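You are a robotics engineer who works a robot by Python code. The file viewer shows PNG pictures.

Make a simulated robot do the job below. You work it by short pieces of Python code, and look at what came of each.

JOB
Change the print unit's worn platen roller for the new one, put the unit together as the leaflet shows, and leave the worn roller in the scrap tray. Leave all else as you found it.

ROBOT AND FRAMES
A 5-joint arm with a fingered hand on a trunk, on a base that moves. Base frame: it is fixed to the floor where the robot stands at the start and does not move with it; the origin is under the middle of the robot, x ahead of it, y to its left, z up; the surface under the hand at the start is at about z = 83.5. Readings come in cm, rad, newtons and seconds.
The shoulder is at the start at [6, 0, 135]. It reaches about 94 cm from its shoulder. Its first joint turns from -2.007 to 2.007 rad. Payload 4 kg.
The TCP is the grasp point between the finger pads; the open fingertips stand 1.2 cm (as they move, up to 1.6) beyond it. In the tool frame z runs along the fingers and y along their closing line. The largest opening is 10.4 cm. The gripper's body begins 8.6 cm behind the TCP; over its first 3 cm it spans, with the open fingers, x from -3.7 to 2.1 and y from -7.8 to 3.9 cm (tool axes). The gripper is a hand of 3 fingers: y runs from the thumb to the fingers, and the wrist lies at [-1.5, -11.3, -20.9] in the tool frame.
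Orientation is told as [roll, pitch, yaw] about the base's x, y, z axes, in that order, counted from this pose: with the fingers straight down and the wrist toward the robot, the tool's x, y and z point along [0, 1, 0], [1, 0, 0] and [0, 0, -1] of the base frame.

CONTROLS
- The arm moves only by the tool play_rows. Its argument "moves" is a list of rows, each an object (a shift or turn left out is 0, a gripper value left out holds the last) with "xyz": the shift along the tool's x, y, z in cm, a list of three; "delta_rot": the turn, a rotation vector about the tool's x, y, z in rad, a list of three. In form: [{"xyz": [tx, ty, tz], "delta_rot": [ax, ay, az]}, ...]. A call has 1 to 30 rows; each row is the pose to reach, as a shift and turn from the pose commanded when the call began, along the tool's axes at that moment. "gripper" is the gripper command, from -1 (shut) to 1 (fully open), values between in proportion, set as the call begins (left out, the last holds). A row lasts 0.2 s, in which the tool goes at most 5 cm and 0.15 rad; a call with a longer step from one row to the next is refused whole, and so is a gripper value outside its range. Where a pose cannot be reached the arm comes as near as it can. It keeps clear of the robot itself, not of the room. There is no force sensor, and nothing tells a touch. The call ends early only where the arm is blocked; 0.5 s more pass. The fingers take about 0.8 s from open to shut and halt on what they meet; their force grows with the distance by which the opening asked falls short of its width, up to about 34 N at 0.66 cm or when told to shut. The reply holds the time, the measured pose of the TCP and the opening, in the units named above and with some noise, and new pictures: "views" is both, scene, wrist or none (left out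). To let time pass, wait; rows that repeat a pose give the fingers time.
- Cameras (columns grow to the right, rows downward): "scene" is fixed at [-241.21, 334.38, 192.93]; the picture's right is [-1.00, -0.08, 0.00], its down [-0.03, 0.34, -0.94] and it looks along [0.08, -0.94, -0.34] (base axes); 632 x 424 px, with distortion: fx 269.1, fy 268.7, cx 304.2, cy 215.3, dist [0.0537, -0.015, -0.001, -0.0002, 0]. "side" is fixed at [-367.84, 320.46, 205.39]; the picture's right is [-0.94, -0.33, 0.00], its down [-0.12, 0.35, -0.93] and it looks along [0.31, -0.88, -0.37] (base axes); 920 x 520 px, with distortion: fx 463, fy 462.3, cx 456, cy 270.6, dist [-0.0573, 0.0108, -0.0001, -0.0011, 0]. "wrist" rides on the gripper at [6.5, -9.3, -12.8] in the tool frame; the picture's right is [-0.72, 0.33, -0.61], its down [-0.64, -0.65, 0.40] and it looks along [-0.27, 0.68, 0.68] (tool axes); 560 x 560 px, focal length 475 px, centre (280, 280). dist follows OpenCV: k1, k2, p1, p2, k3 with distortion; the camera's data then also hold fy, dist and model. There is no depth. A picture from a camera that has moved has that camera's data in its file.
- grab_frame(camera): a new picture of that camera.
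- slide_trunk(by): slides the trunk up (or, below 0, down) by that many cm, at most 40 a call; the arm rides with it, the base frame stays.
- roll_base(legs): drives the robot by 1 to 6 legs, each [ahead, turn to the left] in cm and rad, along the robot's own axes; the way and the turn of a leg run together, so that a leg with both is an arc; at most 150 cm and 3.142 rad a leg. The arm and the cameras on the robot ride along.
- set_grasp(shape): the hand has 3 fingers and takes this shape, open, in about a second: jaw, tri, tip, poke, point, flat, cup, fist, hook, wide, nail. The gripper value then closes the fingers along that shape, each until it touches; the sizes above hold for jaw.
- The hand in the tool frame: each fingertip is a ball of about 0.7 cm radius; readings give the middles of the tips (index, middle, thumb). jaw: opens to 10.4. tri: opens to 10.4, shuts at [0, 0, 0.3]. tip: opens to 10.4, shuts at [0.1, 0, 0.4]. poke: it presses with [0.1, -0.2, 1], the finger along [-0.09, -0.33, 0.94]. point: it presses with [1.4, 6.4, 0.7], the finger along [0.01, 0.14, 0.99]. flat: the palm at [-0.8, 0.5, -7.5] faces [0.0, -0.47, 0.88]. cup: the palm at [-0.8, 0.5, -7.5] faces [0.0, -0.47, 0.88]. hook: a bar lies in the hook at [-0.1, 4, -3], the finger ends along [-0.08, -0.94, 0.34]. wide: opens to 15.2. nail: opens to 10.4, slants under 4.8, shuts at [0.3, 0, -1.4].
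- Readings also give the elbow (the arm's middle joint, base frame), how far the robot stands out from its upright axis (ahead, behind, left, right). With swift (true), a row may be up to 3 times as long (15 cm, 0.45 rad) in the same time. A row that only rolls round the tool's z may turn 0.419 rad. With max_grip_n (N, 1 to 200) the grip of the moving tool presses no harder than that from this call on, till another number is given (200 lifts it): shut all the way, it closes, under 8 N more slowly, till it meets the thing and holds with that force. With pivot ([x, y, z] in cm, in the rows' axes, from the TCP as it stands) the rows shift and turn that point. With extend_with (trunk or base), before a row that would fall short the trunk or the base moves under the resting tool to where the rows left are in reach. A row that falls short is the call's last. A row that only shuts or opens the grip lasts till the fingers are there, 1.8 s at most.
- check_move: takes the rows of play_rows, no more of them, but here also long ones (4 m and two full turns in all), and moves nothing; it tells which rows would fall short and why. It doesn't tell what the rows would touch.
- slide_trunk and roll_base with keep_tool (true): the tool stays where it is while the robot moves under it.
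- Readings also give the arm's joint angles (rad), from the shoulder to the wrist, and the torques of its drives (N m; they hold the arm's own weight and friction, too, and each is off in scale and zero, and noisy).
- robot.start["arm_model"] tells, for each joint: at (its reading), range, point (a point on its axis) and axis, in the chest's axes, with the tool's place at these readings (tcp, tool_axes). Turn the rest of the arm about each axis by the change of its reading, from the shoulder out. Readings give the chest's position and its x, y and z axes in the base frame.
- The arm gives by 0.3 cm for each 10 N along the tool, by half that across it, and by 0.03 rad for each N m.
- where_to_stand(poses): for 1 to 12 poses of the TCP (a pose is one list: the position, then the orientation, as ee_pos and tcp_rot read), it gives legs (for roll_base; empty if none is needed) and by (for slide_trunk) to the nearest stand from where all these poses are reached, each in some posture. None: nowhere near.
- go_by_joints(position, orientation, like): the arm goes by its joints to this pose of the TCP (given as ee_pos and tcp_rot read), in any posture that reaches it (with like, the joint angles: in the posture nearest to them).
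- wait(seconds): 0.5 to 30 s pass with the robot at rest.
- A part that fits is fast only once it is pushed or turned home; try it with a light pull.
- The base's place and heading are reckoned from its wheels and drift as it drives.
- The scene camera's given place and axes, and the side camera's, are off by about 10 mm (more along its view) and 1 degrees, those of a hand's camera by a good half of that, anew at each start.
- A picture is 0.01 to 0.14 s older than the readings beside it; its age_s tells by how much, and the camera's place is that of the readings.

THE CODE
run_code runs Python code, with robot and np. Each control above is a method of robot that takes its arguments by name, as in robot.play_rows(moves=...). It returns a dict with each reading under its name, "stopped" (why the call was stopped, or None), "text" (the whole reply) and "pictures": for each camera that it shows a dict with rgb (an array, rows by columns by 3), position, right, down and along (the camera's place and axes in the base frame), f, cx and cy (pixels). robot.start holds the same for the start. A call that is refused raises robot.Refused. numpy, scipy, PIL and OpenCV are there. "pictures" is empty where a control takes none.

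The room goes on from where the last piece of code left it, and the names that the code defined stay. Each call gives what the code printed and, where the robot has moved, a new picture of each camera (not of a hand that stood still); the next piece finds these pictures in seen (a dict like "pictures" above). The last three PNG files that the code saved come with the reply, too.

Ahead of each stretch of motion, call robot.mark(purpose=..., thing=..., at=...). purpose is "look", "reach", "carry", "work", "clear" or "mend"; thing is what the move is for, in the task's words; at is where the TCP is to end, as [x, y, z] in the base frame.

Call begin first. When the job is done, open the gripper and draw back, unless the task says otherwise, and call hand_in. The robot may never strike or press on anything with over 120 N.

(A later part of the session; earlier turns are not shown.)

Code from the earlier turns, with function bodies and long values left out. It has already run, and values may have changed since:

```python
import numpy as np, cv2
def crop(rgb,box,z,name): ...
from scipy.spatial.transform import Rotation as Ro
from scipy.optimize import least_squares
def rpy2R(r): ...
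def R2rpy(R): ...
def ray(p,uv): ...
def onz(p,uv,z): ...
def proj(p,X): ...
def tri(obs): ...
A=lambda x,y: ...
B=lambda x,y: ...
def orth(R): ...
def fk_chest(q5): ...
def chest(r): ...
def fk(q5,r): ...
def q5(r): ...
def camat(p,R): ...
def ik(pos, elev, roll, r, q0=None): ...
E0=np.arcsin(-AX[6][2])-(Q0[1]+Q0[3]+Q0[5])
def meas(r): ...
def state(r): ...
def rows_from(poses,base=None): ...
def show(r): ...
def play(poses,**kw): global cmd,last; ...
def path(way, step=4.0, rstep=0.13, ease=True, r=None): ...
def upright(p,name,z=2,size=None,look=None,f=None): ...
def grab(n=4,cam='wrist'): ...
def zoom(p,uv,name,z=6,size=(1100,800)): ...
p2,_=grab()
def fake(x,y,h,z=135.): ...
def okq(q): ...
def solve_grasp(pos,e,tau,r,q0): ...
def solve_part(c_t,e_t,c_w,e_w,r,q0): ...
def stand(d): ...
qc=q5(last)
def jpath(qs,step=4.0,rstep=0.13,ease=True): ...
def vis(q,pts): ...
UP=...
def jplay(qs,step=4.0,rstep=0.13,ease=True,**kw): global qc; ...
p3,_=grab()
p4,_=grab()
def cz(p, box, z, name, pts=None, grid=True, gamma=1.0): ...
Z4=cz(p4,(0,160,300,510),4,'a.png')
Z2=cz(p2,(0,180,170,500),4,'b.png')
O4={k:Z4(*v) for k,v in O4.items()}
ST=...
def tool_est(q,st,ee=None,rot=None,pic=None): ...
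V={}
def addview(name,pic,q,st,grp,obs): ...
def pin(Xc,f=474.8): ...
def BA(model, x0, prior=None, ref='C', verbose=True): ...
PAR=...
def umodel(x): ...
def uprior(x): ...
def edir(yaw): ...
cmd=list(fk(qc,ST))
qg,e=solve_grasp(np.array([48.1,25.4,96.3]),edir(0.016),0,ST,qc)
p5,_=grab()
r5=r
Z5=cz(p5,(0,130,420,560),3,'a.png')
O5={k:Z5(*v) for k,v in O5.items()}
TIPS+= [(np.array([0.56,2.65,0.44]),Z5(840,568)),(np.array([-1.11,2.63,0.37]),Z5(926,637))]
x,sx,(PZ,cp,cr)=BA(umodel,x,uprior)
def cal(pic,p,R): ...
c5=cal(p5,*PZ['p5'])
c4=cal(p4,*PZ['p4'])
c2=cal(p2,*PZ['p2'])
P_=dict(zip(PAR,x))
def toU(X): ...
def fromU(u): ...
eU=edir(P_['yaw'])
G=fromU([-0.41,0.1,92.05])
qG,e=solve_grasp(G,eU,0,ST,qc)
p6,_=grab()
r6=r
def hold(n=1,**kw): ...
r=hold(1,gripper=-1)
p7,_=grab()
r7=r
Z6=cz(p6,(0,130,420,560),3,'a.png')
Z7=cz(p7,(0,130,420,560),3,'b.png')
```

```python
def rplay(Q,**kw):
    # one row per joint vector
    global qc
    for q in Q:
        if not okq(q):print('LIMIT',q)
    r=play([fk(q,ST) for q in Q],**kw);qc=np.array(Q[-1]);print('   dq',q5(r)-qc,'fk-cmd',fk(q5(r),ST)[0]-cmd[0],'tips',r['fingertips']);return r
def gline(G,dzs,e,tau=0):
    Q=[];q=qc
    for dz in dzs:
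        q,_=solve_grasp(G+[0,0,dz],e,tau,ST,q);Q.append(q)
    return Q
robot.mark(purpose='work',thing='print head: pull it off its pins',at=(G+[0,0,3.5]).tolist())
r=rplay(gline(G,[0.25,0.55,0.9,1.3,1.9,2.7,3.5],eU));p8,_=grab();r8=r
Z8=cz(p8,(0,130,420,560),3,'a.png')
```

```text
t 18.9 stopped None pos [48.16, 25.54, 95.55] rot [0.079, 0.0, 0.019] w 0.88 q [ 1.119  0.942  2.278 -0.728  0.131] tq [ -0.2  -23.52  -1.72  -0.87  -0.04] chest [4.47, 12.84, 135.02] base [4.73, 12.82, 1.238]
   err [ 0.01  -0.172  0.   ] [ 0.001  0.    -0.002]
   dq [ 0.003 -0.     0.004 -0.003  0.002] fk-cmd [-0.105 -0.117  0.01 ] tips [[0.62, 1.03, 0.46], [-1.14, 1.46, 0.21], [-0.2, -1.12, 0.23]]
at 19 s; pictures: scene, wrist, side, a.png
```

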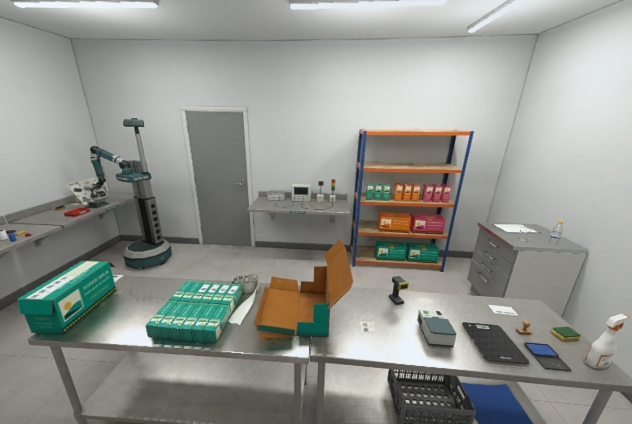

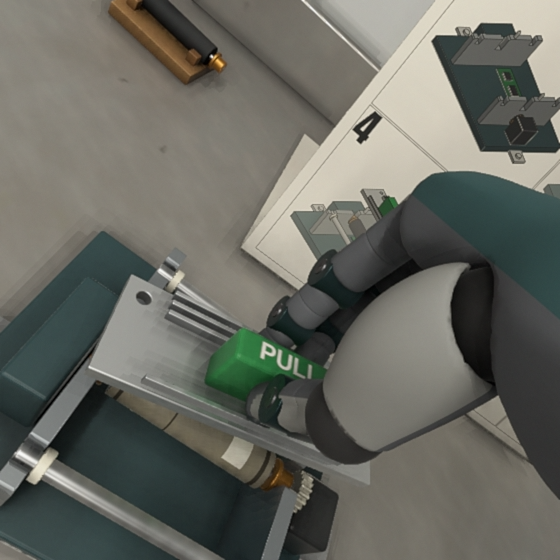

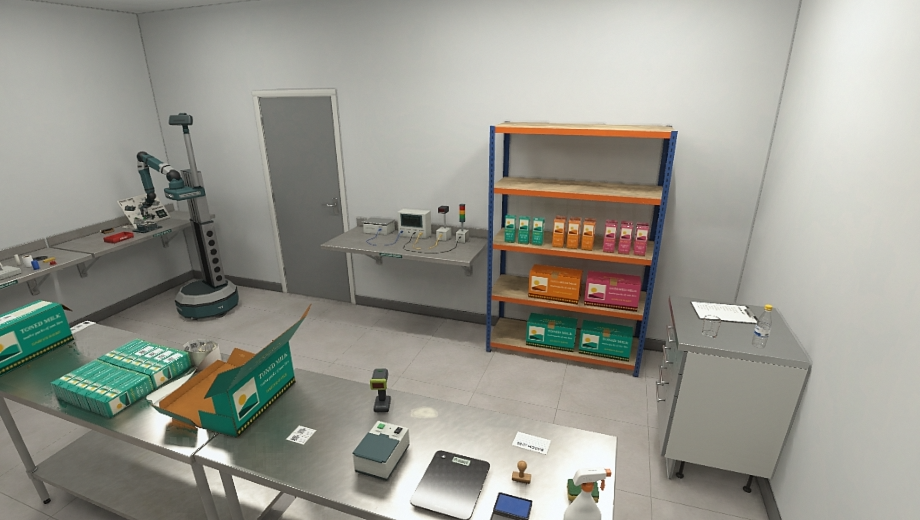

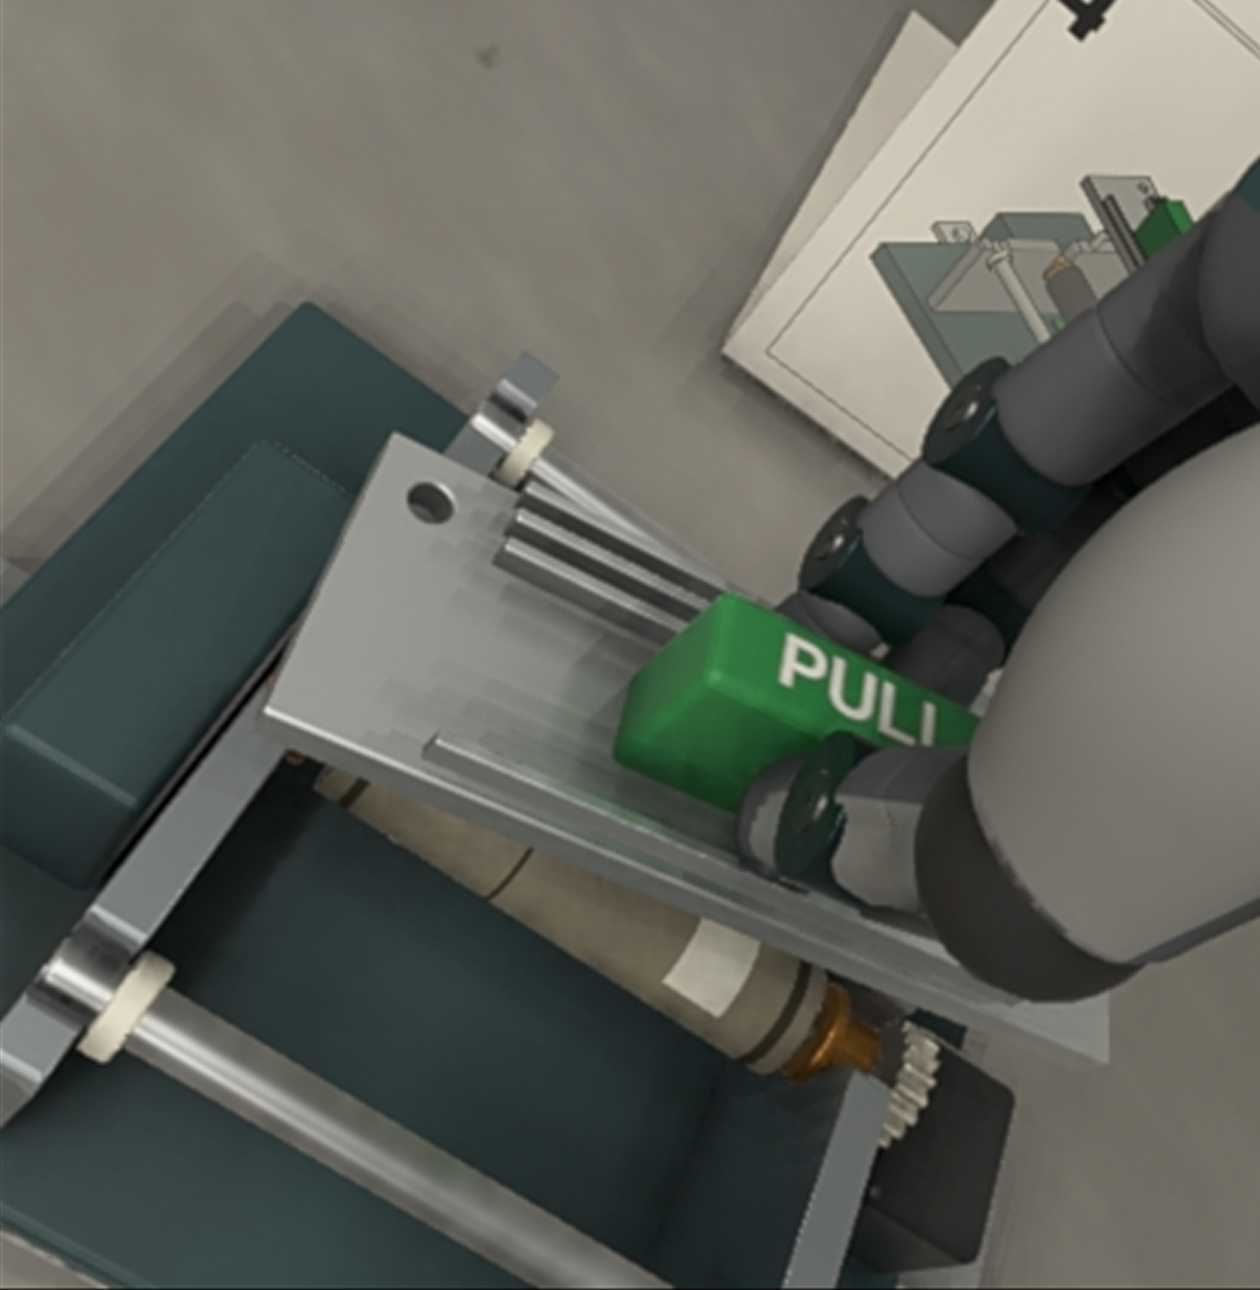

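```python
O6=dict(bBL=(357,204),hBL=(462,377),hFL=(273,610),hFR=(1068,1134),pinL=(488,435),P0=(765,675),P1=(787,629),L1=(935,794),cBL=(608,355),cFL=(184,951),leaf=(791,277),box=(46,630),finL=(545,502),ribL=(430,671),postL=(607,243))
O7=dict(bBL=(357,196),hBL=(462,366),hFL=(274,598),hFR=(1068,1121),pinL=(488,424),P0=(765,663),P1=(787,617),cBL=(608,345),cFL=(186,938),leaf=(791,269),box=(47,619),finL=(545,491),ribL=(430,659),postL=(607,234))
O6={k:Z6(*v) for k,v in O6.items()};O7={k:Z7(*v) for k,v in O7.items()}
O5.update(finL=Z5(428,608),ribL=Z5(320,762),postL=Z5(500,361));O4.update(finL=Z4(452,368),ribL=Z4(328,512),postL=Z4(570,98))
addview('p6',p6,q5(r6),ST,'C',O6);addview('p7',p7,q5(r7),ST,'C',O7)
addview('p8',p8,q5(r8),ST,'C',{k:Z8(*v) for k,v in dict(bBL=(308,300),cBL=(526,452),cFL=(126,1007),leaf=(722,351),box=(9,727),postL=(525,351)).items()})
PAR=dict(zip(PAR,x));PAR.update(finu=1,finv=4.4,finz=90.5,ribu=-1.9,ribv=4,ribz=90.5,postu=6.8,postv=5.8,postz=90)
um0=umodel
def umodel(x):
    X=um0(x);P=dict(zip(PAR,x));c,s_=np.cos(P['yaw']),np.sin(P['yaw'])
    W=lambda u,v,z:np.array([P['x']+c*u-s_*v,P['y']+s_*u+c*v,z])
    for n in ('fin','rib','post'):X[n+'L']=W(P[n+'u'],P[n+'v'],P[n+'z'])
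    return X
x,sx,(PZ,cp,cr)=BA(umodel,np.array(list(PAR.values()),float),uprior)
P_=dict(zip(PAR,x));print({k:(round(a,3),round(b,3)) for k,a,b in zip(PAR,x.tolist(),sx.tolist())})
XU={k:toU(v) for k,v in umodel(x).items()}
HM={k:XU[k]-[0,0,P_['zh']] for k in ('hBL','hBR','hFL','hFR','P0','P1','L1','finL','ribL')}
HM['hole']=np.array([P_['pu'],P_['pv'],0])
def pnp(M,obs,p0,R0_):
    ks=[k for k in obs if k in M];Xm=np.array([M[k] for k in ks]);uv=np.array([obs[k] for k in ks])
    def f(z):
        R=Ro.from_rotvec(z[3:]).as_matrix()@R0_;return (pin((Xm@R.T+p0+z[:3]-cp)@cr)-uv).ravel()
    o=least_squares(f,np.zeros(6));C=np.linalg.inv(o.jac.T@o.jac)*0.25
    print('  res',dict(zip(ks,o.fun.reshape(-1,2).round(1).tolist())),'sd',np.sqrt(np.diag(C)))
    return p0+o.x[:3],Ro.from_rotvec(o.x[3:]).as_matrix()@R0_
RU=Ro.from_euler('z',P_['yaw']).as_matrix();HU=fromU([0,0,P_['zh']])
pt,Rt=PZ['p7'];H7=(Rt.T@(HU-pt),Rt.T@RU);print(H7)
O8={k:Z8(*v) for k,v in dict(hBL=(393,431),hFL=(263,712),hFR=(1110,1050),P0=(779,683),P1=(789,633),hole=(431,502),finL=(507,543),ribL=(436,736)).items()}
H8=pnp(HM,O8,*H7);print(H8[0],'rot in head frame',Ro.from_matrix(H7[1].T@H8[1]).as_rotvec())
```

```text
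cost 36.43746272130795 mount [ 0.242 -0.584 -0.899  0.007 -0.009  0.013] +- [0.086 0.161 0.162 0.004 0.004 0.004] drift {'S0': array([0.114, 0.048, 0.024])}
p2 [ 0.001  0.    -0.004 -0.001 -0.001  0.   ] {'L1': [-1.0, 0.6]}
p3 [-0.012 -0.029 -0.001 -0.001  0.    -0.   ] {}
p4 [ 0.069  0.059  0.049  0.001 -0.     0.001] {'pinR': [1.1, 0.1]}
p5 [-0.072 -0.019  0.006  0.     0.001 -0.002] {'box': [-2.4, -0.3]}
p6 [-0.007  0.017 -0.016  0.    -0.     0.001] {'hFR': [-0.5, 0.9]}
p7 [ 0.019 -0.049 -0.003  0.001 -0.    -0.001] {'hFR': [-0.3, 1.1]}
p8 [ 0.001  0.021 -0.028  0.     0.     0.001] {}
{'x': (48.499, 0.161), 'y': (25.652, 0.073), 'yaw': (0.022, 0.005), 'zh': (90.221, 0.192), 'hw': (2.189, 0.019), 'hl': (6.197, 0.038), 'zb': (84.494, 0.217), 'bw': (7.92, 0.058), 'bl': (9.925, 0.059), 'bu': (0.561, 0.067), 'pu': (1.409, 0.065), 'pv': (5.429, 0.035), 'pz': (90.504, 0.21), 'zt': (92.814, 0.188), 'P0u': (-0.753, 0.043), 'P0v': (1.247, 0.022), 'P1u': (-0.025, 0.045), 'P1v': (1.255, 0.023), 'L1u': (-0.699, 0.044), 'L1v': (-1.374, 0.028), 'cBu': (5.152, 0.06), 'cBz': (89.083, 0.194), 'cv': (4.703, 0.029), 'cFu': (-5.457, 0.049), 'cFz': (89.033, 0.248), 'lx': (63.829, 0.242), 'ly': (27.926, 0.114), 'lz': (83.802, 0.226), 'boxu': (-3.259, 0.062), 'boxv': (8.072, 0.048), 'boxz': (88.833, 0.231), 'finu': (0.854, 0.096), 'finv': (4.351, 0.031), 'finz': (90.82, 0.233), 'ribu': (-1.963, 0.084), 'ribv': (4.345, 0.031), 'ribz': (90.656, 0.254), 'postu': (6.628, 0.142), 'postv': (5.77, 0.038), 'postz': (89.573, 0.236)}
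(array([-0.034,  0.516,  1.781]), array([[ 0.007,  0.997,  0.079],
       [ 1.   , -0.007, -0.001],
       [-0.001,  0.079, -0.997]]))
  res {'hBL': [0.0, -0.5], 'hFL': [0.4, -0.5], 'hFR': [0.0, 0.4], 'P0': [-0.3, -0.5], 'P1': [-1.0, -0.6], 'hole': [-0.9, -1.0], 'finL': [1.0, 0.7], 'ribL': [0.7, 1.7]} sd [0.01  0.02  0.028 0.006 0.004 0.002]
[-0.172  0.496  1.904] rot in head frame [-0.006  0.076  0.201]
at 19 s; pictures: none, as the robot has not moved
```

```python
CV={k:cal(V[k]['pic'],*PZ[k]) for k in V}
def spot(p,uv,r=5):
    g=p['rgb'].astype(float).mean(2);x0,y0=int(uv[0]),int(uv[1]);w=g[y0-r:y0+r+1,x0-r:x0+r+1];w=np.clip(np.median(w)-w-1.5,0,None)
    yy,xx=np.mgrid[y0-r:y0+r+1,x0-r:x0+r+1];return ((w*xx).sum()/w.sum()+.5,(w*yy).sum()/w.sum()+.5)
X0=onz(CV['p5'],spot(p5,(157,152)),83.5)
ob=[(CV[k],spot(V[k]['pic'],proj(CV[k],X0)[0],6)) for k in ('p2','p3','p4','p5','p7','p8')];print(tri(ob))
def solve_level(H,c_w,q0,st=None):
    st=st or ST
    def f(q):
        p,R=fk(q,st);return np.r_[p+R@H[0]-c_w,30*(R@H[1])[:2,2]]
    o=least_squares(f,q0);p,R=fk(o.x,st);M=R@H[1];return o.x,np.arctan2(M[1,0],M[0,0])
L=np.array([50,3,84.1])
for c in ([48.8,22,95],[49.5,10,94],[50,4,90],L):
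    q,yw=solve_level(H8,np.array(c,float),qc);print(q,okq(q),yw,fk(q,ST)[0],R2rpy(fk(q,ST)[1]))
```

```text
(array([67.417, 37.273, 83.363]), [array([ 0.1, -0. ]), array([-0.1, -0. ]), array([0. , 0.2]), array([-0.4,  0.2]), array([ 0.2, -0.4]), array([0.3, 0. ])])
[ 1.204  0.929  2.337 -0.848  0.142] True 0.13067655630709238 [48.167 22.041 96.871] [ 0.094 -0.073 -0.078]
[ 1.48   0.963  2.28  -0.825  0.142] True -0.14481855388302697 [48.902 10.212 95.871] [ 0.094 -0.073 -0.353]
[ 1.604  1.092  2.146 -0.82   0.142] True -0.2691072034111808 [49.433  4.284 91.871] [ 0.094 -0.073 -0.478]
[ 1.624  1.272  2.004 -0.858  0.142] True -0.28929873469533257 [49.439  3.296 85.971] [ 0.094 -0.073 -0.498]
at 19 s; pictures: none, as the robot has not moved
```

```python
Q=[solve_level(H8,np.array(c,float),qc)[0] for c in ([49.3,13,94],[50,4.5,90],[50,3,86])]
Qe=[solve_level(H8,np.array([50,3,z]),Q[-1])[0] for z in (85.1,84.5,84.15)]
robot.mark(purpose='carry',thing='print head: set it down beside the unit',at=fk(Qe[-1],ST)[0].tolist())
P=jpath([qc]+Q,step=3.5)+[fk(q,ST) for q in Qe];print(len(P))
r=play(P);qc=Qe[-1];print(q5(r)-qc,r['fingertips'])
p9,_=grab();r9=r
Z9=cz(p9,(0,130,420,560),3,'a.png')
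```

```text
11
t 21.4 stopped None pos [49.35, 3.19, 86.13] rot [0.091, -0.071, -0.495] w 0.88 q [ 1.625  1.265  2.009 -0.857  0.138] tq [ -0.06 -23.34  -0.82  -0.77  -0.03] chest [4.43, 12.85, 135.03] base [4.73, 12.82, 1.238]
   err [-0.089 -0.106  0.109] [-0.002  0.003  0.003]
[ 0.001 -0.006  0.004  0.001 -0.004] [[0.62, 1.03, 0.46], [-1.09, 1.24, 0.12], [0.08, -1.01, 0.23]]
at 21 s; pictures: scene, wrist, side, a.png
```

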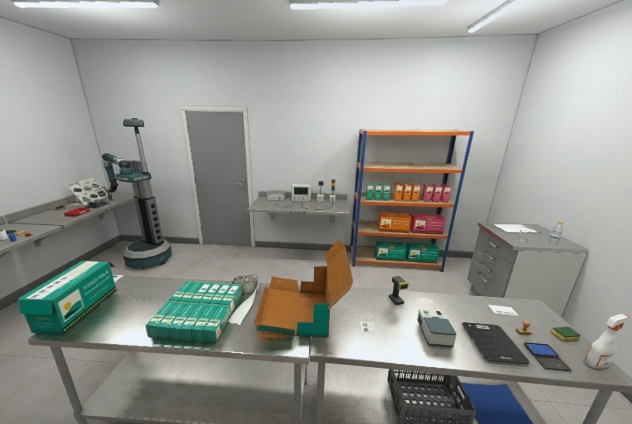

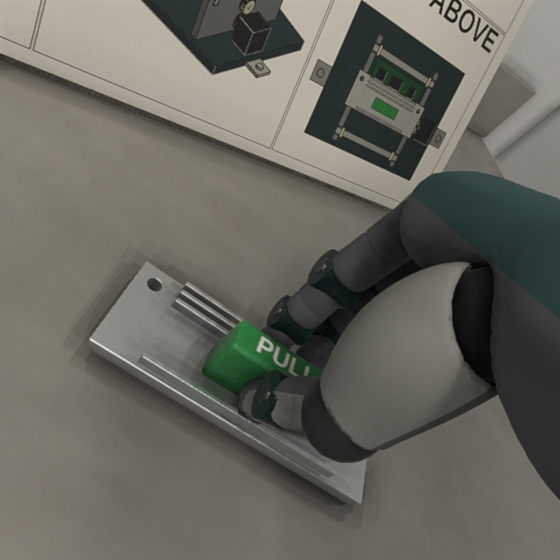

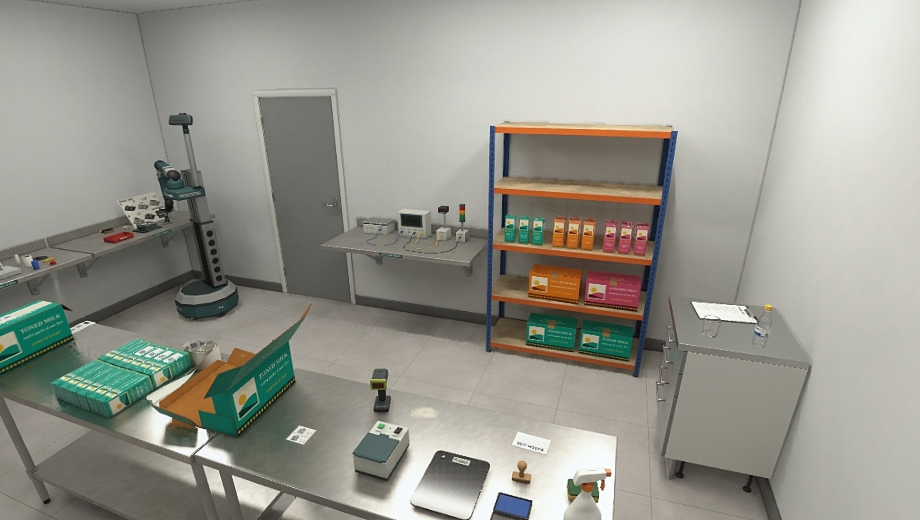

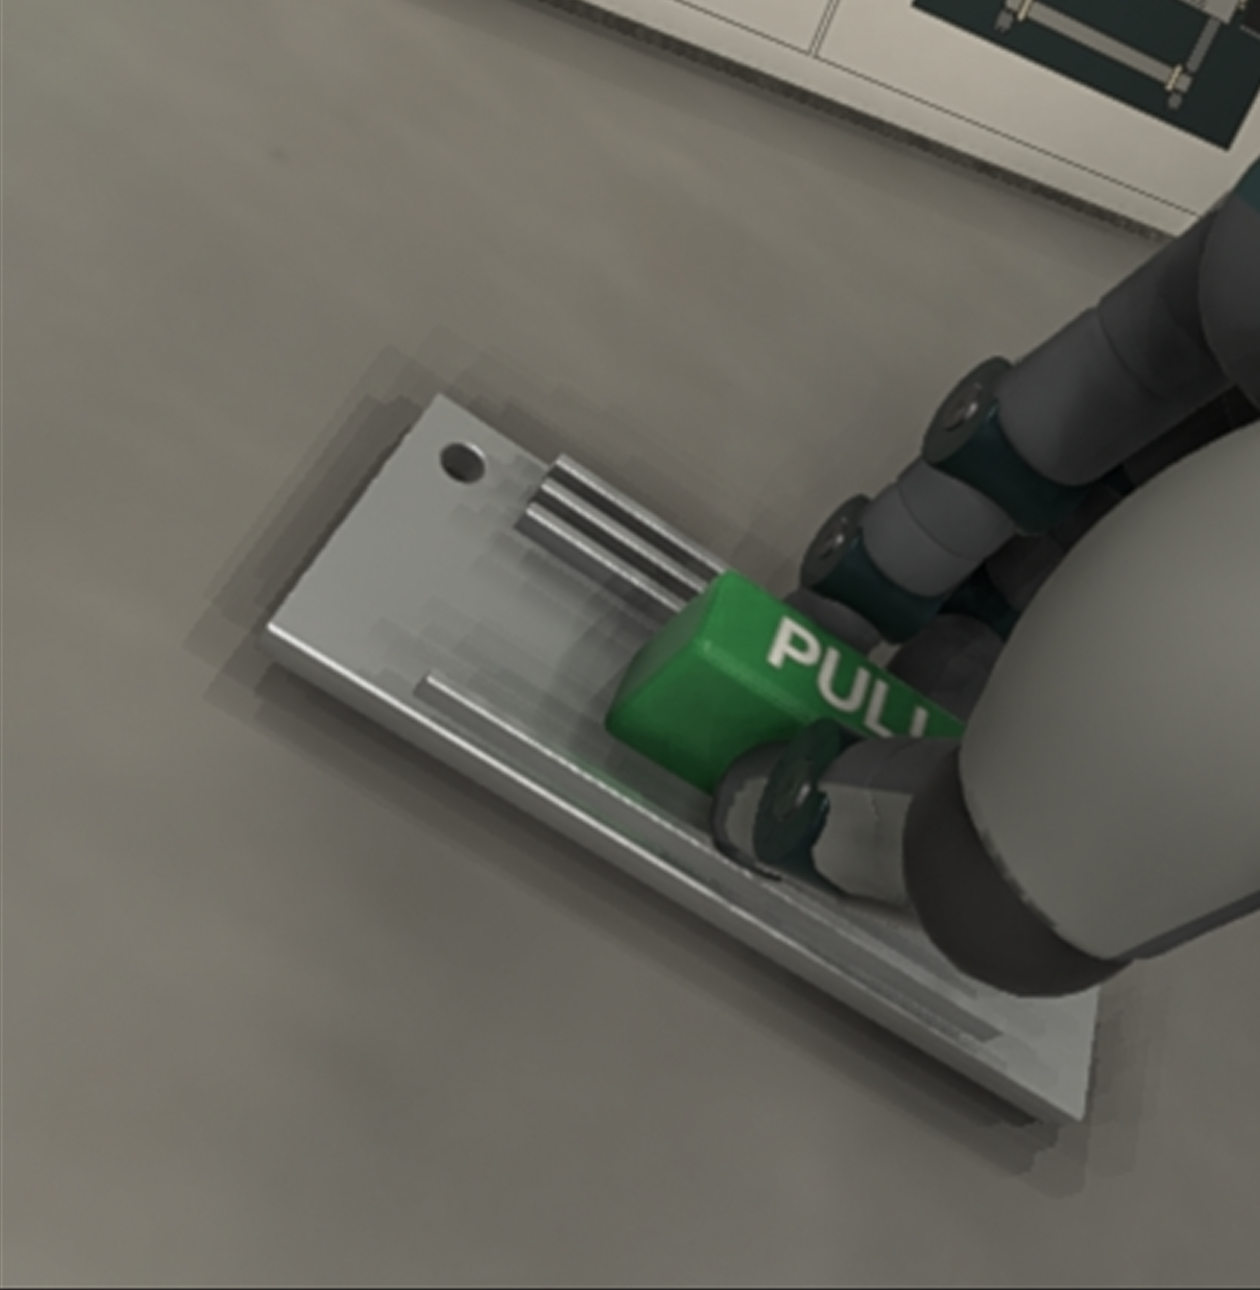

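```python
O9={k:Z9(*v) for k,v in dict(hBL=(440,392),hFL=(266,626),hFR=(1084,1108),P0=(769,663),P1=(787,617),hole=(462,462),finL=(531,508),ribL=(429,679)).items()}
H9=pnp(HM,O9,*H7);print(H9[0],'rot in head frame',Ro.from_matrix(H7[1].T@H9[1]).as_rotvec())
p,R=fk(q5(r9),ST);print(p+R@H9[0],Ro.from_matrix(R@H9[1]).as_euler('xyz'))
pp,_=grab(1);print(np.abs(pp['rgb'].astype(float)-p9['rgb']).mean(),np.abs(seen['wrist']['rgb'].astype(float)-p9['rgb']).mean())
```

```text
res {'hBL': [-0.7, -0.3], 'hFL': [0.9, 0.3], 'hFR': [0.1, 0.6], 'P0': [-0.1, -0.3], 'P1': [-0.8, -0.1], 'hole': [-0.2, -0.9], 'finL': [0.1, 0.4], 'ribL': [0.5, 0.3]} sd [0.01  0.019 0.027 0.006 0.004 0.002]
[-0.09   0.469  1.877] rot in head frame [-0.011  0.07   0.048]
[50.016  3.032 84.375] [-0.001 -0.005 -0.44 ]
8.872289540816327 1.3249946853741497
at 21 s; pictures: none, as the robot has not moved
```

```python
pL=fk(qc,ST)[0];elL=E0+qc[1:4].sum();qL=qc.copy()
qa=ik(pL+[0,0,3],elL,qc[4],ST,qc)[0]
robot.mark(purpose='clear',thing='print head',at=(pL+[0,0,3]).tolist())
r=rplay([qc,qc,ik(pL+[0,0,1],elL,qc[4],ST,qc)[0],qa],gripper=-0.3)
p10,_=grab();r10=r
qb=ik(np.array([47.5,9,95.5]),0.98,0.12,ST,qc)[0]
qv=ik(np.array([45,21,97.5]),1.05,0.1,ST,qc)[0];print(vis(qv,UP))
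robot.mark(purpose='reach',thing='worn platen roller',at=[45,21,97.5])
r=jplay([qb,qv],step=4);p11,_=grab();r11=r
Z10=cz(p10,(0,130,420,560),3,'a.png');Z11=cz(p11,(0,160,320,510),4,'b.png')
```

```text
t 23.5 stopped None pos [49.23, 3.03, 89.05] rot [0.091, -0.071, -0.495] w 3.64 q [ 1.627  1.178  2.077 -0.838  0.136] tq [ -0.12 -24.73  -0.63  -0.71  -0.01] chest [4.44, 12.84, 135.02] base [4.73, 12.82, 1.238]
   err [-0.209 -0.266  0.029] [-0.002  0.003  0.003]
   dq [ 0.003 -0.002  0.002 -0.    -0.006] fk-cmd [-0.057 -0.128  0.062] tips [[0.64, 2.53, 0.42], [-1.15, 2.56, 0.37], [-0.06, -2.68, 0.28]]
{'FL': (-143, 391), 'FR': (216, 571), 'BL': (96, 148), 'BR': (317, 311), 'grip': (214, 295), 'pinL': (129, 225), 'pinR': (283, 333)}
rows 6
t 25.2 stopped None pos [44.95, 20.73, 97.52] rot [0.052, 0.129, -0.069] w 3.64 q [ 1.227  0.827  2.354 -0.559  0.101] tq [ -0.82 -20.95  -1.29  -0.57   0.02] chest [4.47, 12.81, 135.03] base [4.73, 12.82, 1.238]
   err [-0.05 -0.27  0.02] [ 0.002  0.002 -0.004]
   dq [ 0.002 -0.002  0.001  0.002  0.001]  fk-meas [0.026 0.187 0.036]
at 25 s; pictures: scene, wrist, side, a.png, b.png
```

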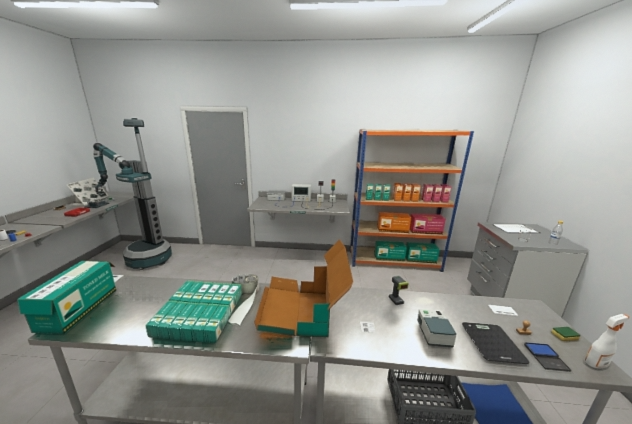

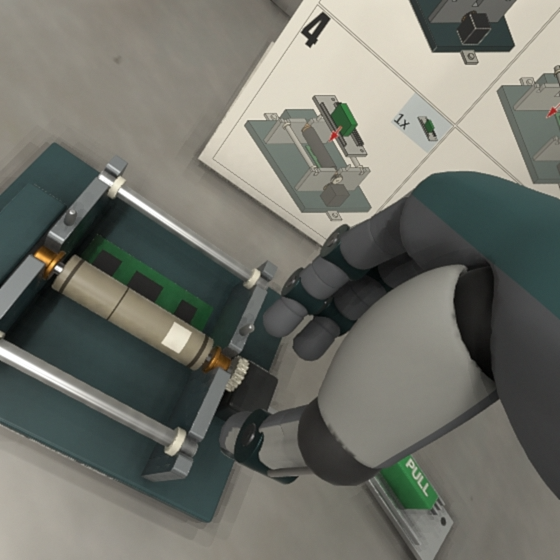

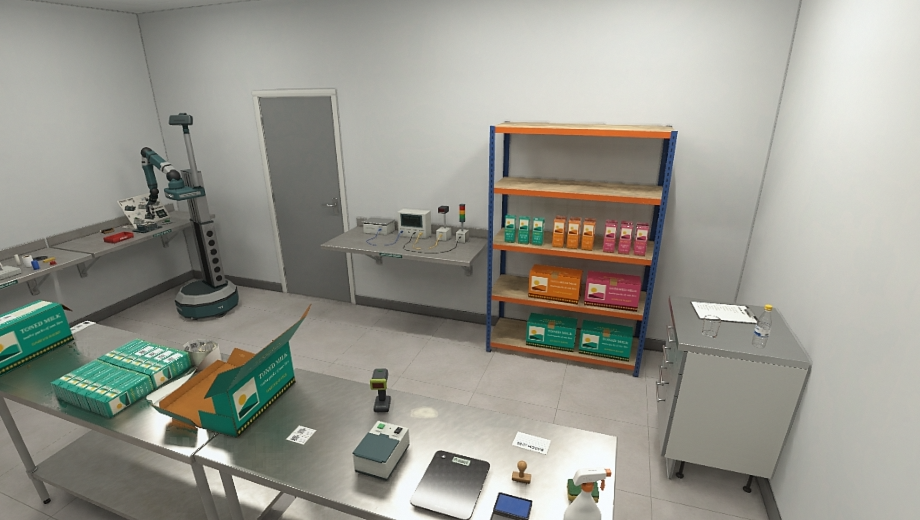

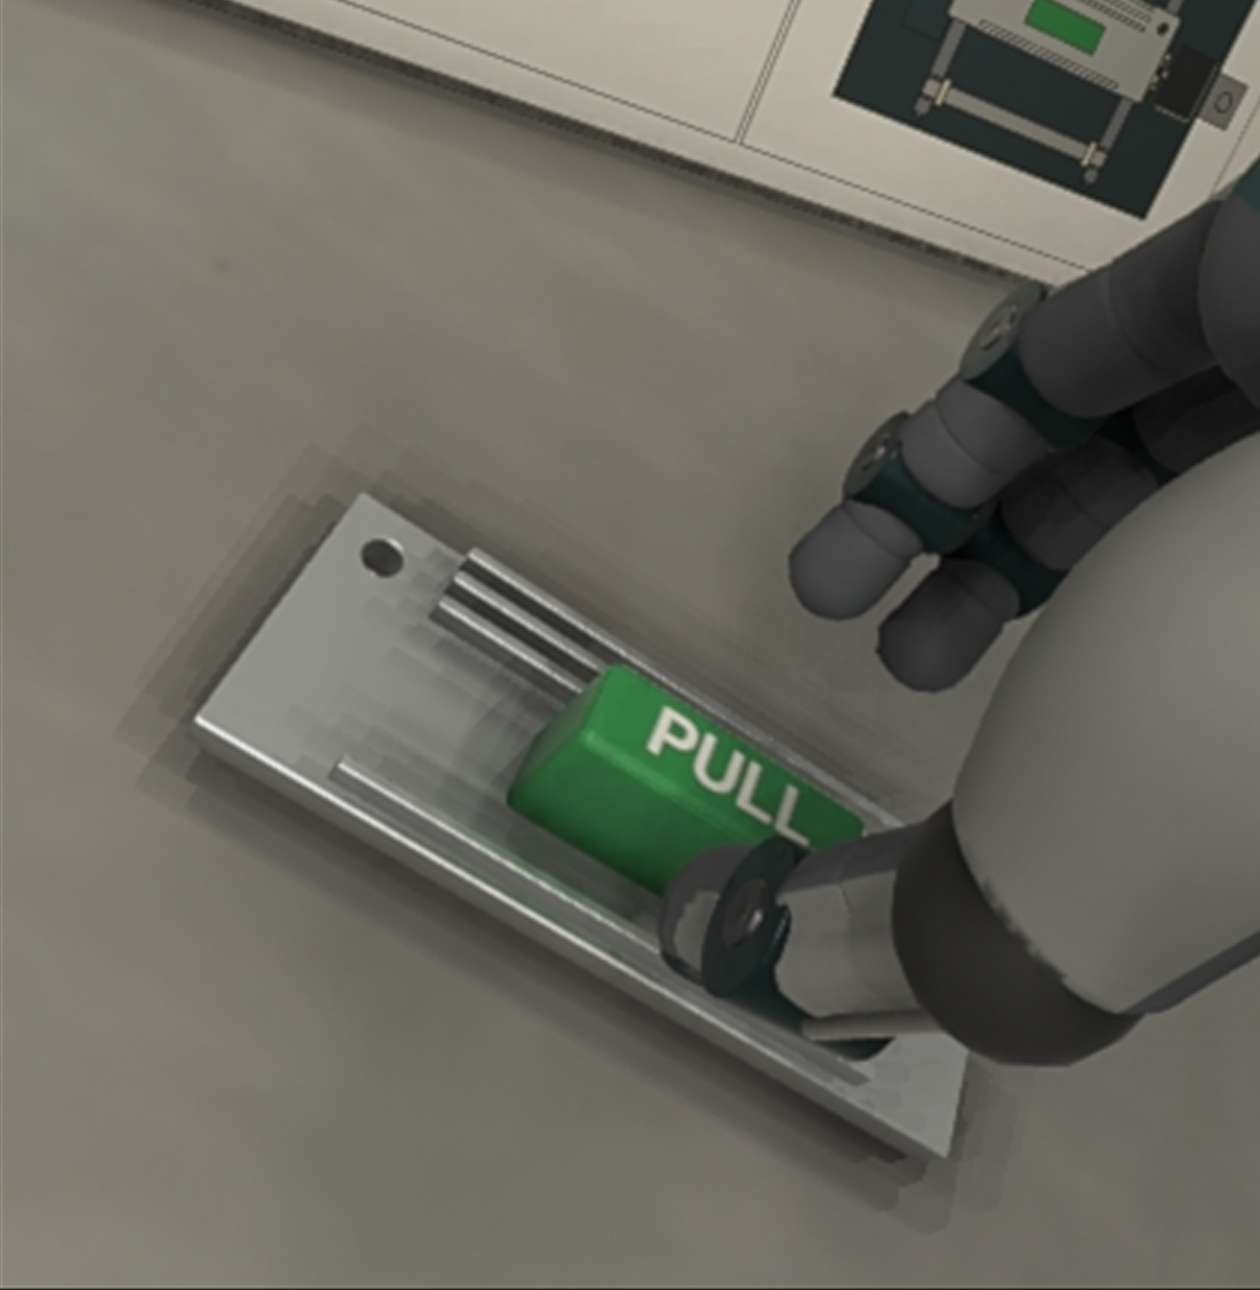

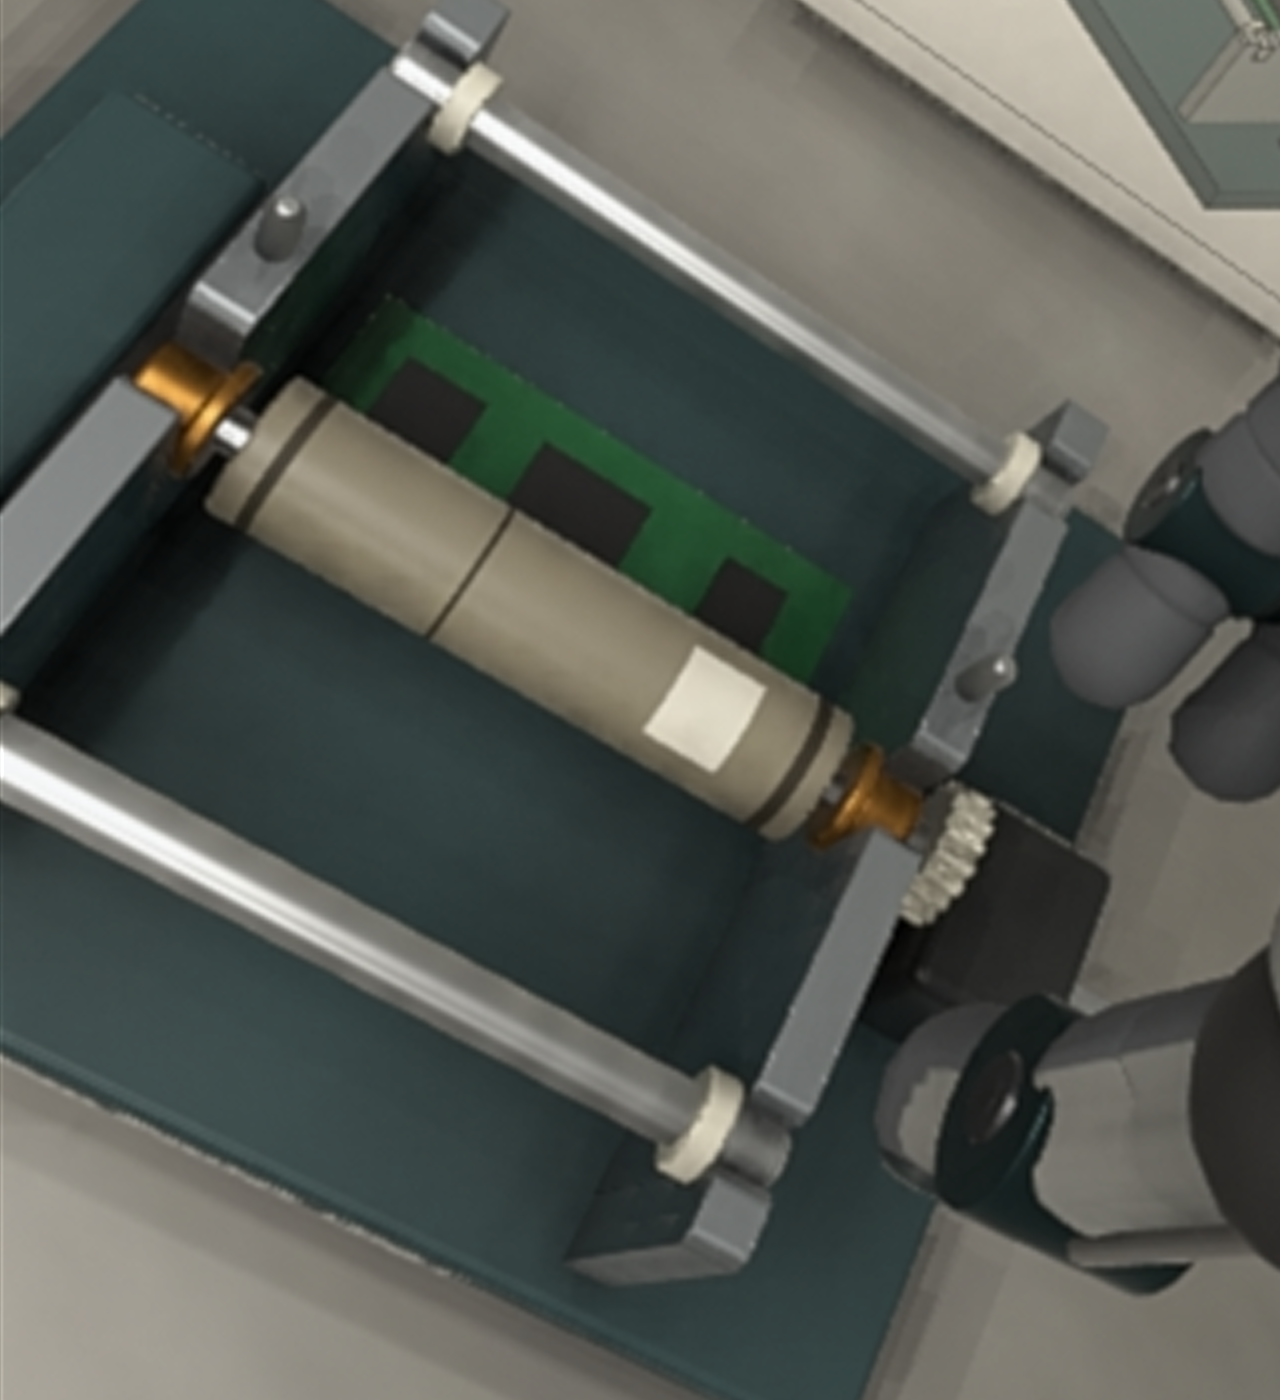

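```python
O11={k:Z11(*v) for k,v in dict(cBL=(465,108),cBR=(1007,472),cFR=(700,1124),pinL=(288,208),pinR=(1002,672),sLFo=(117,376),sLFi=(173,408),sRFi=(875,827),sRFo=(918,851),lab0=(643,731),lab1=(714,772),pcbL=(389,296),pcbR=(852,592)).items()}
Za=cz(p11,(0,120,260,330),5,'a.png');Zb=cz(p11,(130,310,300,540),6,'b.png')
V['p8']['obs'].update({k:Z8(*v) for k,v in dict(lab0=(665,981),lab1=(722,1016),sRFi=(850,1074),sRFo=(889,1089)).items()})
```

```text
at 25 s; pictures: a.png, b.png
```

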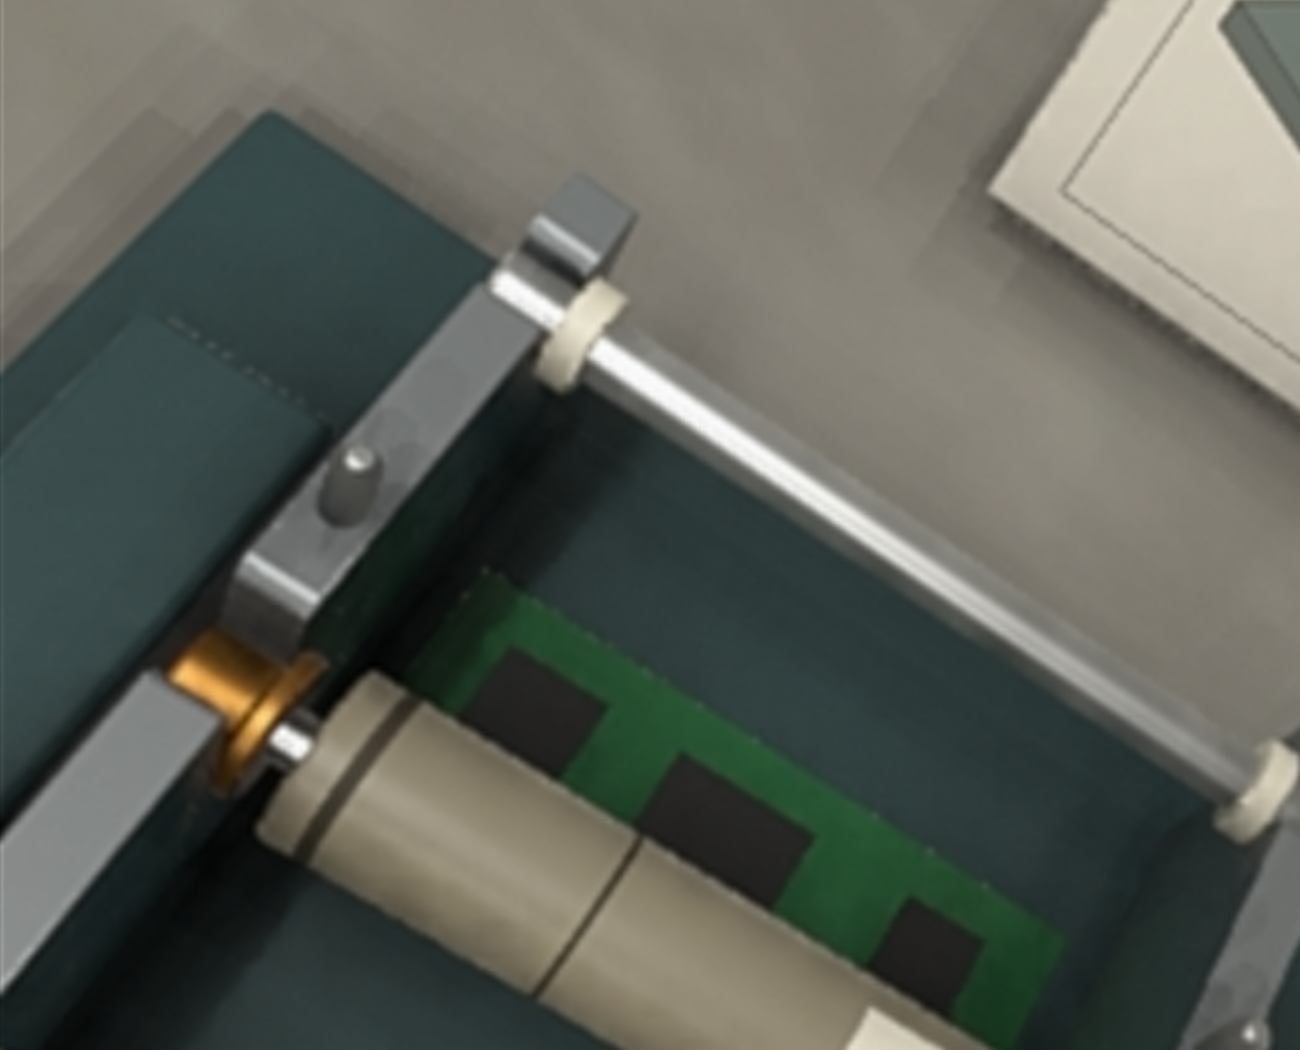

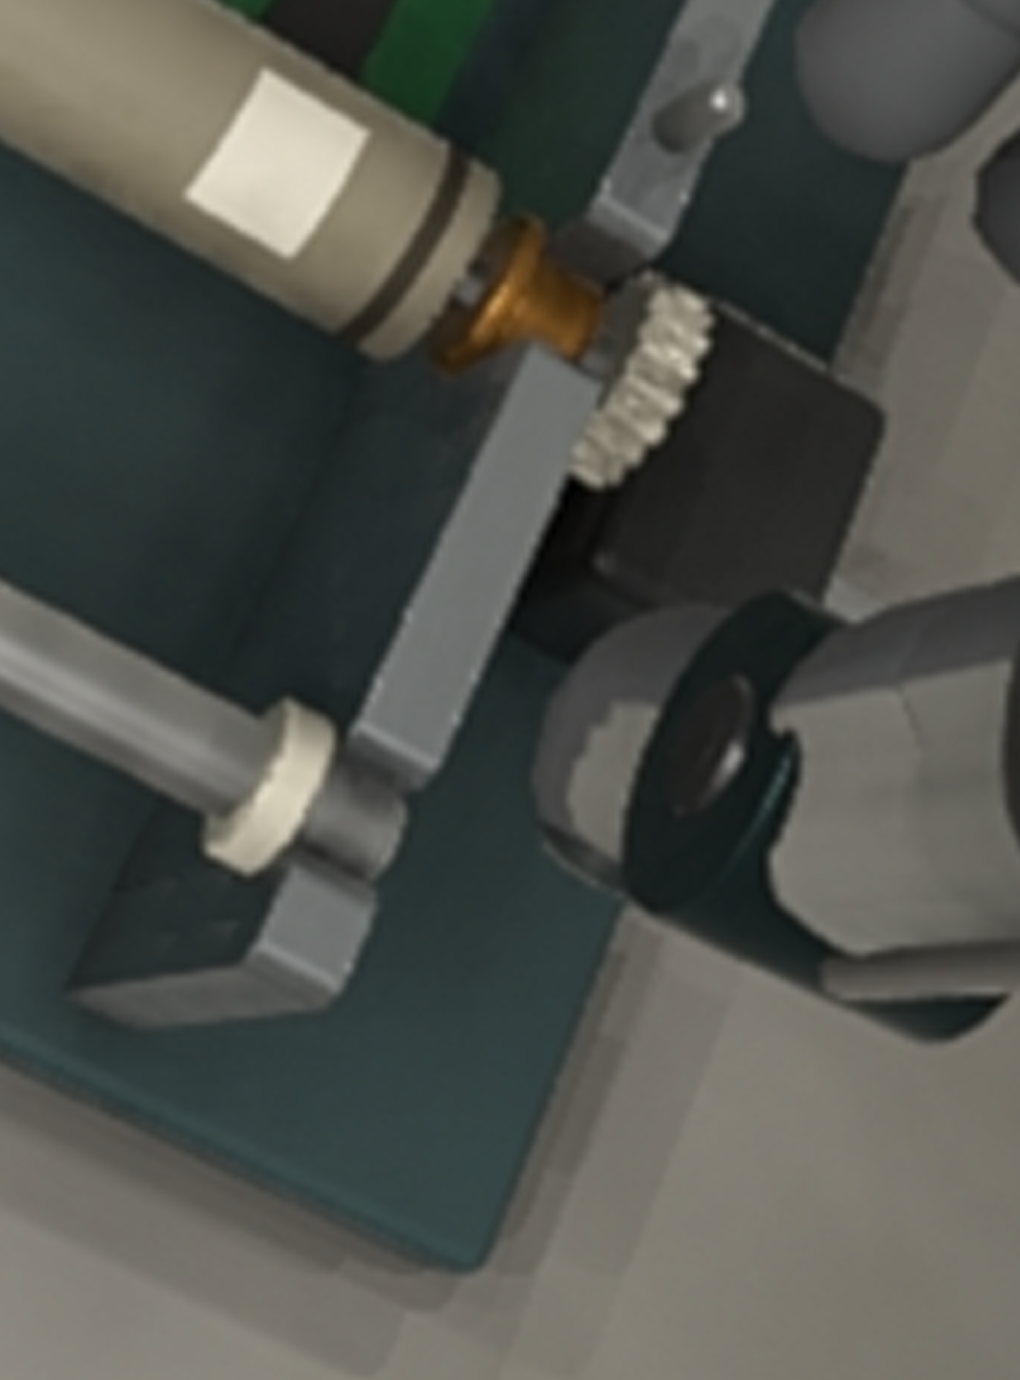

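```python
O11.update(bBL=Za(269,108),leaf=Za(989,188),postL=Za(581,171),bFR=Zb(478,1268),sRFi=Zb(532,344),sRFo=Zb(600,380),sLFo=Za(149,670),sLFi=Za(218,711),sLBo=Za(246,553),sLBi=Za(318,596),sRBi=Zb(596,203),sRBo=Zb(663,240))
addview('p11',p11,q5(r11),ST,'C',O11)
PAR=dict(zip(PAR,x));PAR.update(su=-.45,sw=0.65,svi=5.05,svo=5.8,sz=89.6,l0u=-.5,l0v=-2.3,l0z=89,l1u=-.5,l1v=-3.3,l1z=89)
um1=umodel
def umodel(x):
    X=um1(x);P=dict(zip(PAR,x));c,s_=np.cos(P['yaw']),np.sin(P['yaw'])
    W=lambda u,v,z:np.array([P['x']+c*u-s_*v,P['y']+s_*u+c*v,z])
    for a,sa in (('L',1),('R',-1)):
        for b,sb in (('F',-1),('B',1)):
            for c_,vv in (('i',P['svi']),('o',P['svo'])):X['s'+a+b+c_]=W(P['su']+sb*P['sw'],sa*vv,P['sz'])
    for k in '01':X['lab'+k]=W(P['l'+k+'u'],P['l'+k+'v'],P['l'+k+'z'])
    return X
x,sx,(PZ,cp,cr)=BA(umodel,np.array(list(PAR.values()),float),uprior)
P_=dict(zip(PAR,x));print({k:(round(a,3),round(b,3)) for k,a,b in zip(PAR,x.tolist(),sx.tolist())})
CV={k:cal(V[k]['pic'],*PZ[k]) for k in V}
RU=Ro.from_euler('z',P_['yaw']).as_matrix();eU=RU[:,1]
def linedist(c,uv,X,e):
    o,v=ray(c,uv);n=np.cross(v,e);n/=np.linalg.norm(n);return (X-o)@n
sil=[('p11',Z11(345,402),1),('p11',Z11(512,508),1),('p11',Z11(828,703),1),('p11',Z11(243,532),-1),('p11',Z11(430,637),-1),('p11',Z11(752,827),-1),('p8',Z8(343,806),-1),('p8',Z8(488,897),-1),('p8',Z8(745,1062),-1)]
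def f(z):
    X=fromU([z[0],0,z[1]]);return [abs(linedist(CV[k],uv,X,eU))-z[2] for k,uv,sg in sil]+[3*(z[0]-P_['su'])]
o=least_squares(f,[-.45,88.3,0.9]);print(o.x,o.fun)
```

```text
cost 49.944100778064524 mount [ 0.238 -0.526 -0.806  0.007 -0.007  0.014] +- [0.08  0.151 0.15  0.004 0.004 0.004] drift {'S0': array([0.08 , 0.032, 0.024])}
p2 [ 0.001  0.    -0.005 -0.    -0.001  0.   ] {'L1': [-1.0, 0.5]}
p3 [-0.013 -0.037 -0.007 -0.001  0.    -0.   ] {}
p4 [ 0.074  0.081  0.059  0.002 -0.     0.001] {'pinR': [1.1, 0.4]}
p5 [-0.069 -0.01   0.011  0.001  0.001 -0.002] {'box': [-2.4, -0.4]}
p6 [ 0.004  0.022 -0.009  0.001 -0.     0.001] {'hFR': [-0.5, 1.1]}
p7 [ 0.031 -0.044  0.003  0.001 -0.    -0.001] {'hFR': [-0.3, 1.3]}
p8 [ 0.012  0.032 -0.03   0.    -0.     0.001] {'sRFi': [0.7, -2.1]}
p11 [-0.04  -0.037 -0.016 -0.002  0.    -0.   ] {}
{'x': (48.569, 0.151), 'y': (25.637, 0.07), 'yaw': (0.021, 0.005), 'zh': (90.163, 0.185), 'hw': (2.188, 0.018), 'hl': (6.194, 0.037), 'zb': (84.471, 0.211), 'bw': (7.904, 0.055), 'bl': (9.914, 0.057), 'bu': (0.557, 0.06), 'pu': (1.378, 0.053), 'pv': (5.426, 0.033), 'pz': (90.49, 0.195), 'zt': (92.758, 0.181), 'P0u': (-0.757, 0.043), 'P0v': (1.25, 0.022), 'P1u': (-0.029, 0.044), 'P1v': (1.258, 0.023), 'L1u': (-0.703, 0.043), 'L1v': (-1.37, 0.027), 'cBu': (5.138, 0.056), 'cBz': (89.041, 0.188), 'cv': (4.702, 0.028), 'cFu': (-5.462, 0.043), 'cFz': (89.022, 0.219), 'lx': (63.877, 0.232), 'ly': (27.898, 0.11), 'lz': (83.796, 0.221), 'boxu': (-3.253, 0.061), 'boxv': (8.066, 0.046), 'boxz': (88.767, 0.224), 'finu': (0.849, 0.096), 'finv': (4.35, 0.03), 'finz': (90.769, 0.228), 'ribu': (-1.967, 0.084), 'ribv': (4.344, 0.03), 'ribz': (90.605, 0.248), 'postu': (6.646, 0.118), 'postv': (5.767, 0.036), 'postz': (89.497, 0.217), 'su': (-0.303, 0.06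), 'sw': (0.785, 0.014), 'svi': (5.099, 0.043), 'svo': (5.836, 0.048), 'sz': (89.283, 0.214), 'l0u': (-1.37, 0.107), 'l0v': (-1.778, 0.067), 'l0z': (88.829, 0.306), 'l1u': (-1.377, 0.107), 'l1v': (-2.856, 0.08), 'l1z': (88.892, 0.307)}
[-0.303 87.895  1.009] [ 0.023 -0.011 -0.013  0.047 -0.005  0.007  0.    -0.024 -0.023 -0.001]
at 25 s; pictures: none, as the robot has not moved
```

```python
GW=fromU([-0.33,0.2,88.45])
Q=gline(GW,[4.5,0],eU)
robot.mark(purpose='reach',thing='worn platen roller',at=GW.tolist())
r=jplay(Q,step=2.6);p12,_=grab();r12=r
Z12=cz(p12,(0,130,420,560),3,'a.png')
```

```text
rows 5
t 26.7 stopped None pos [48.28, 25.7, 88.38] rot [0.082, -0.002, 0.019] w 3.64 q [ 1.114  1.173  2.128 -0.81   0.134] tq [  0.15 -24.19  -0.58  -0.86  -0.07] chest [4.46, 12.85, 135.03] base [4.73, 12.82, 1.238]
   err [ 0.045 -0.13  -0.07 ] [ 0.002 -0.002 -0.002]
   dq [-0.     0.003 -0.001 -0.002  0.002]  fk-meas [-0.045  0.142 -0.002]
at 27 s; pictures: scene, wrist, side, a.png
```

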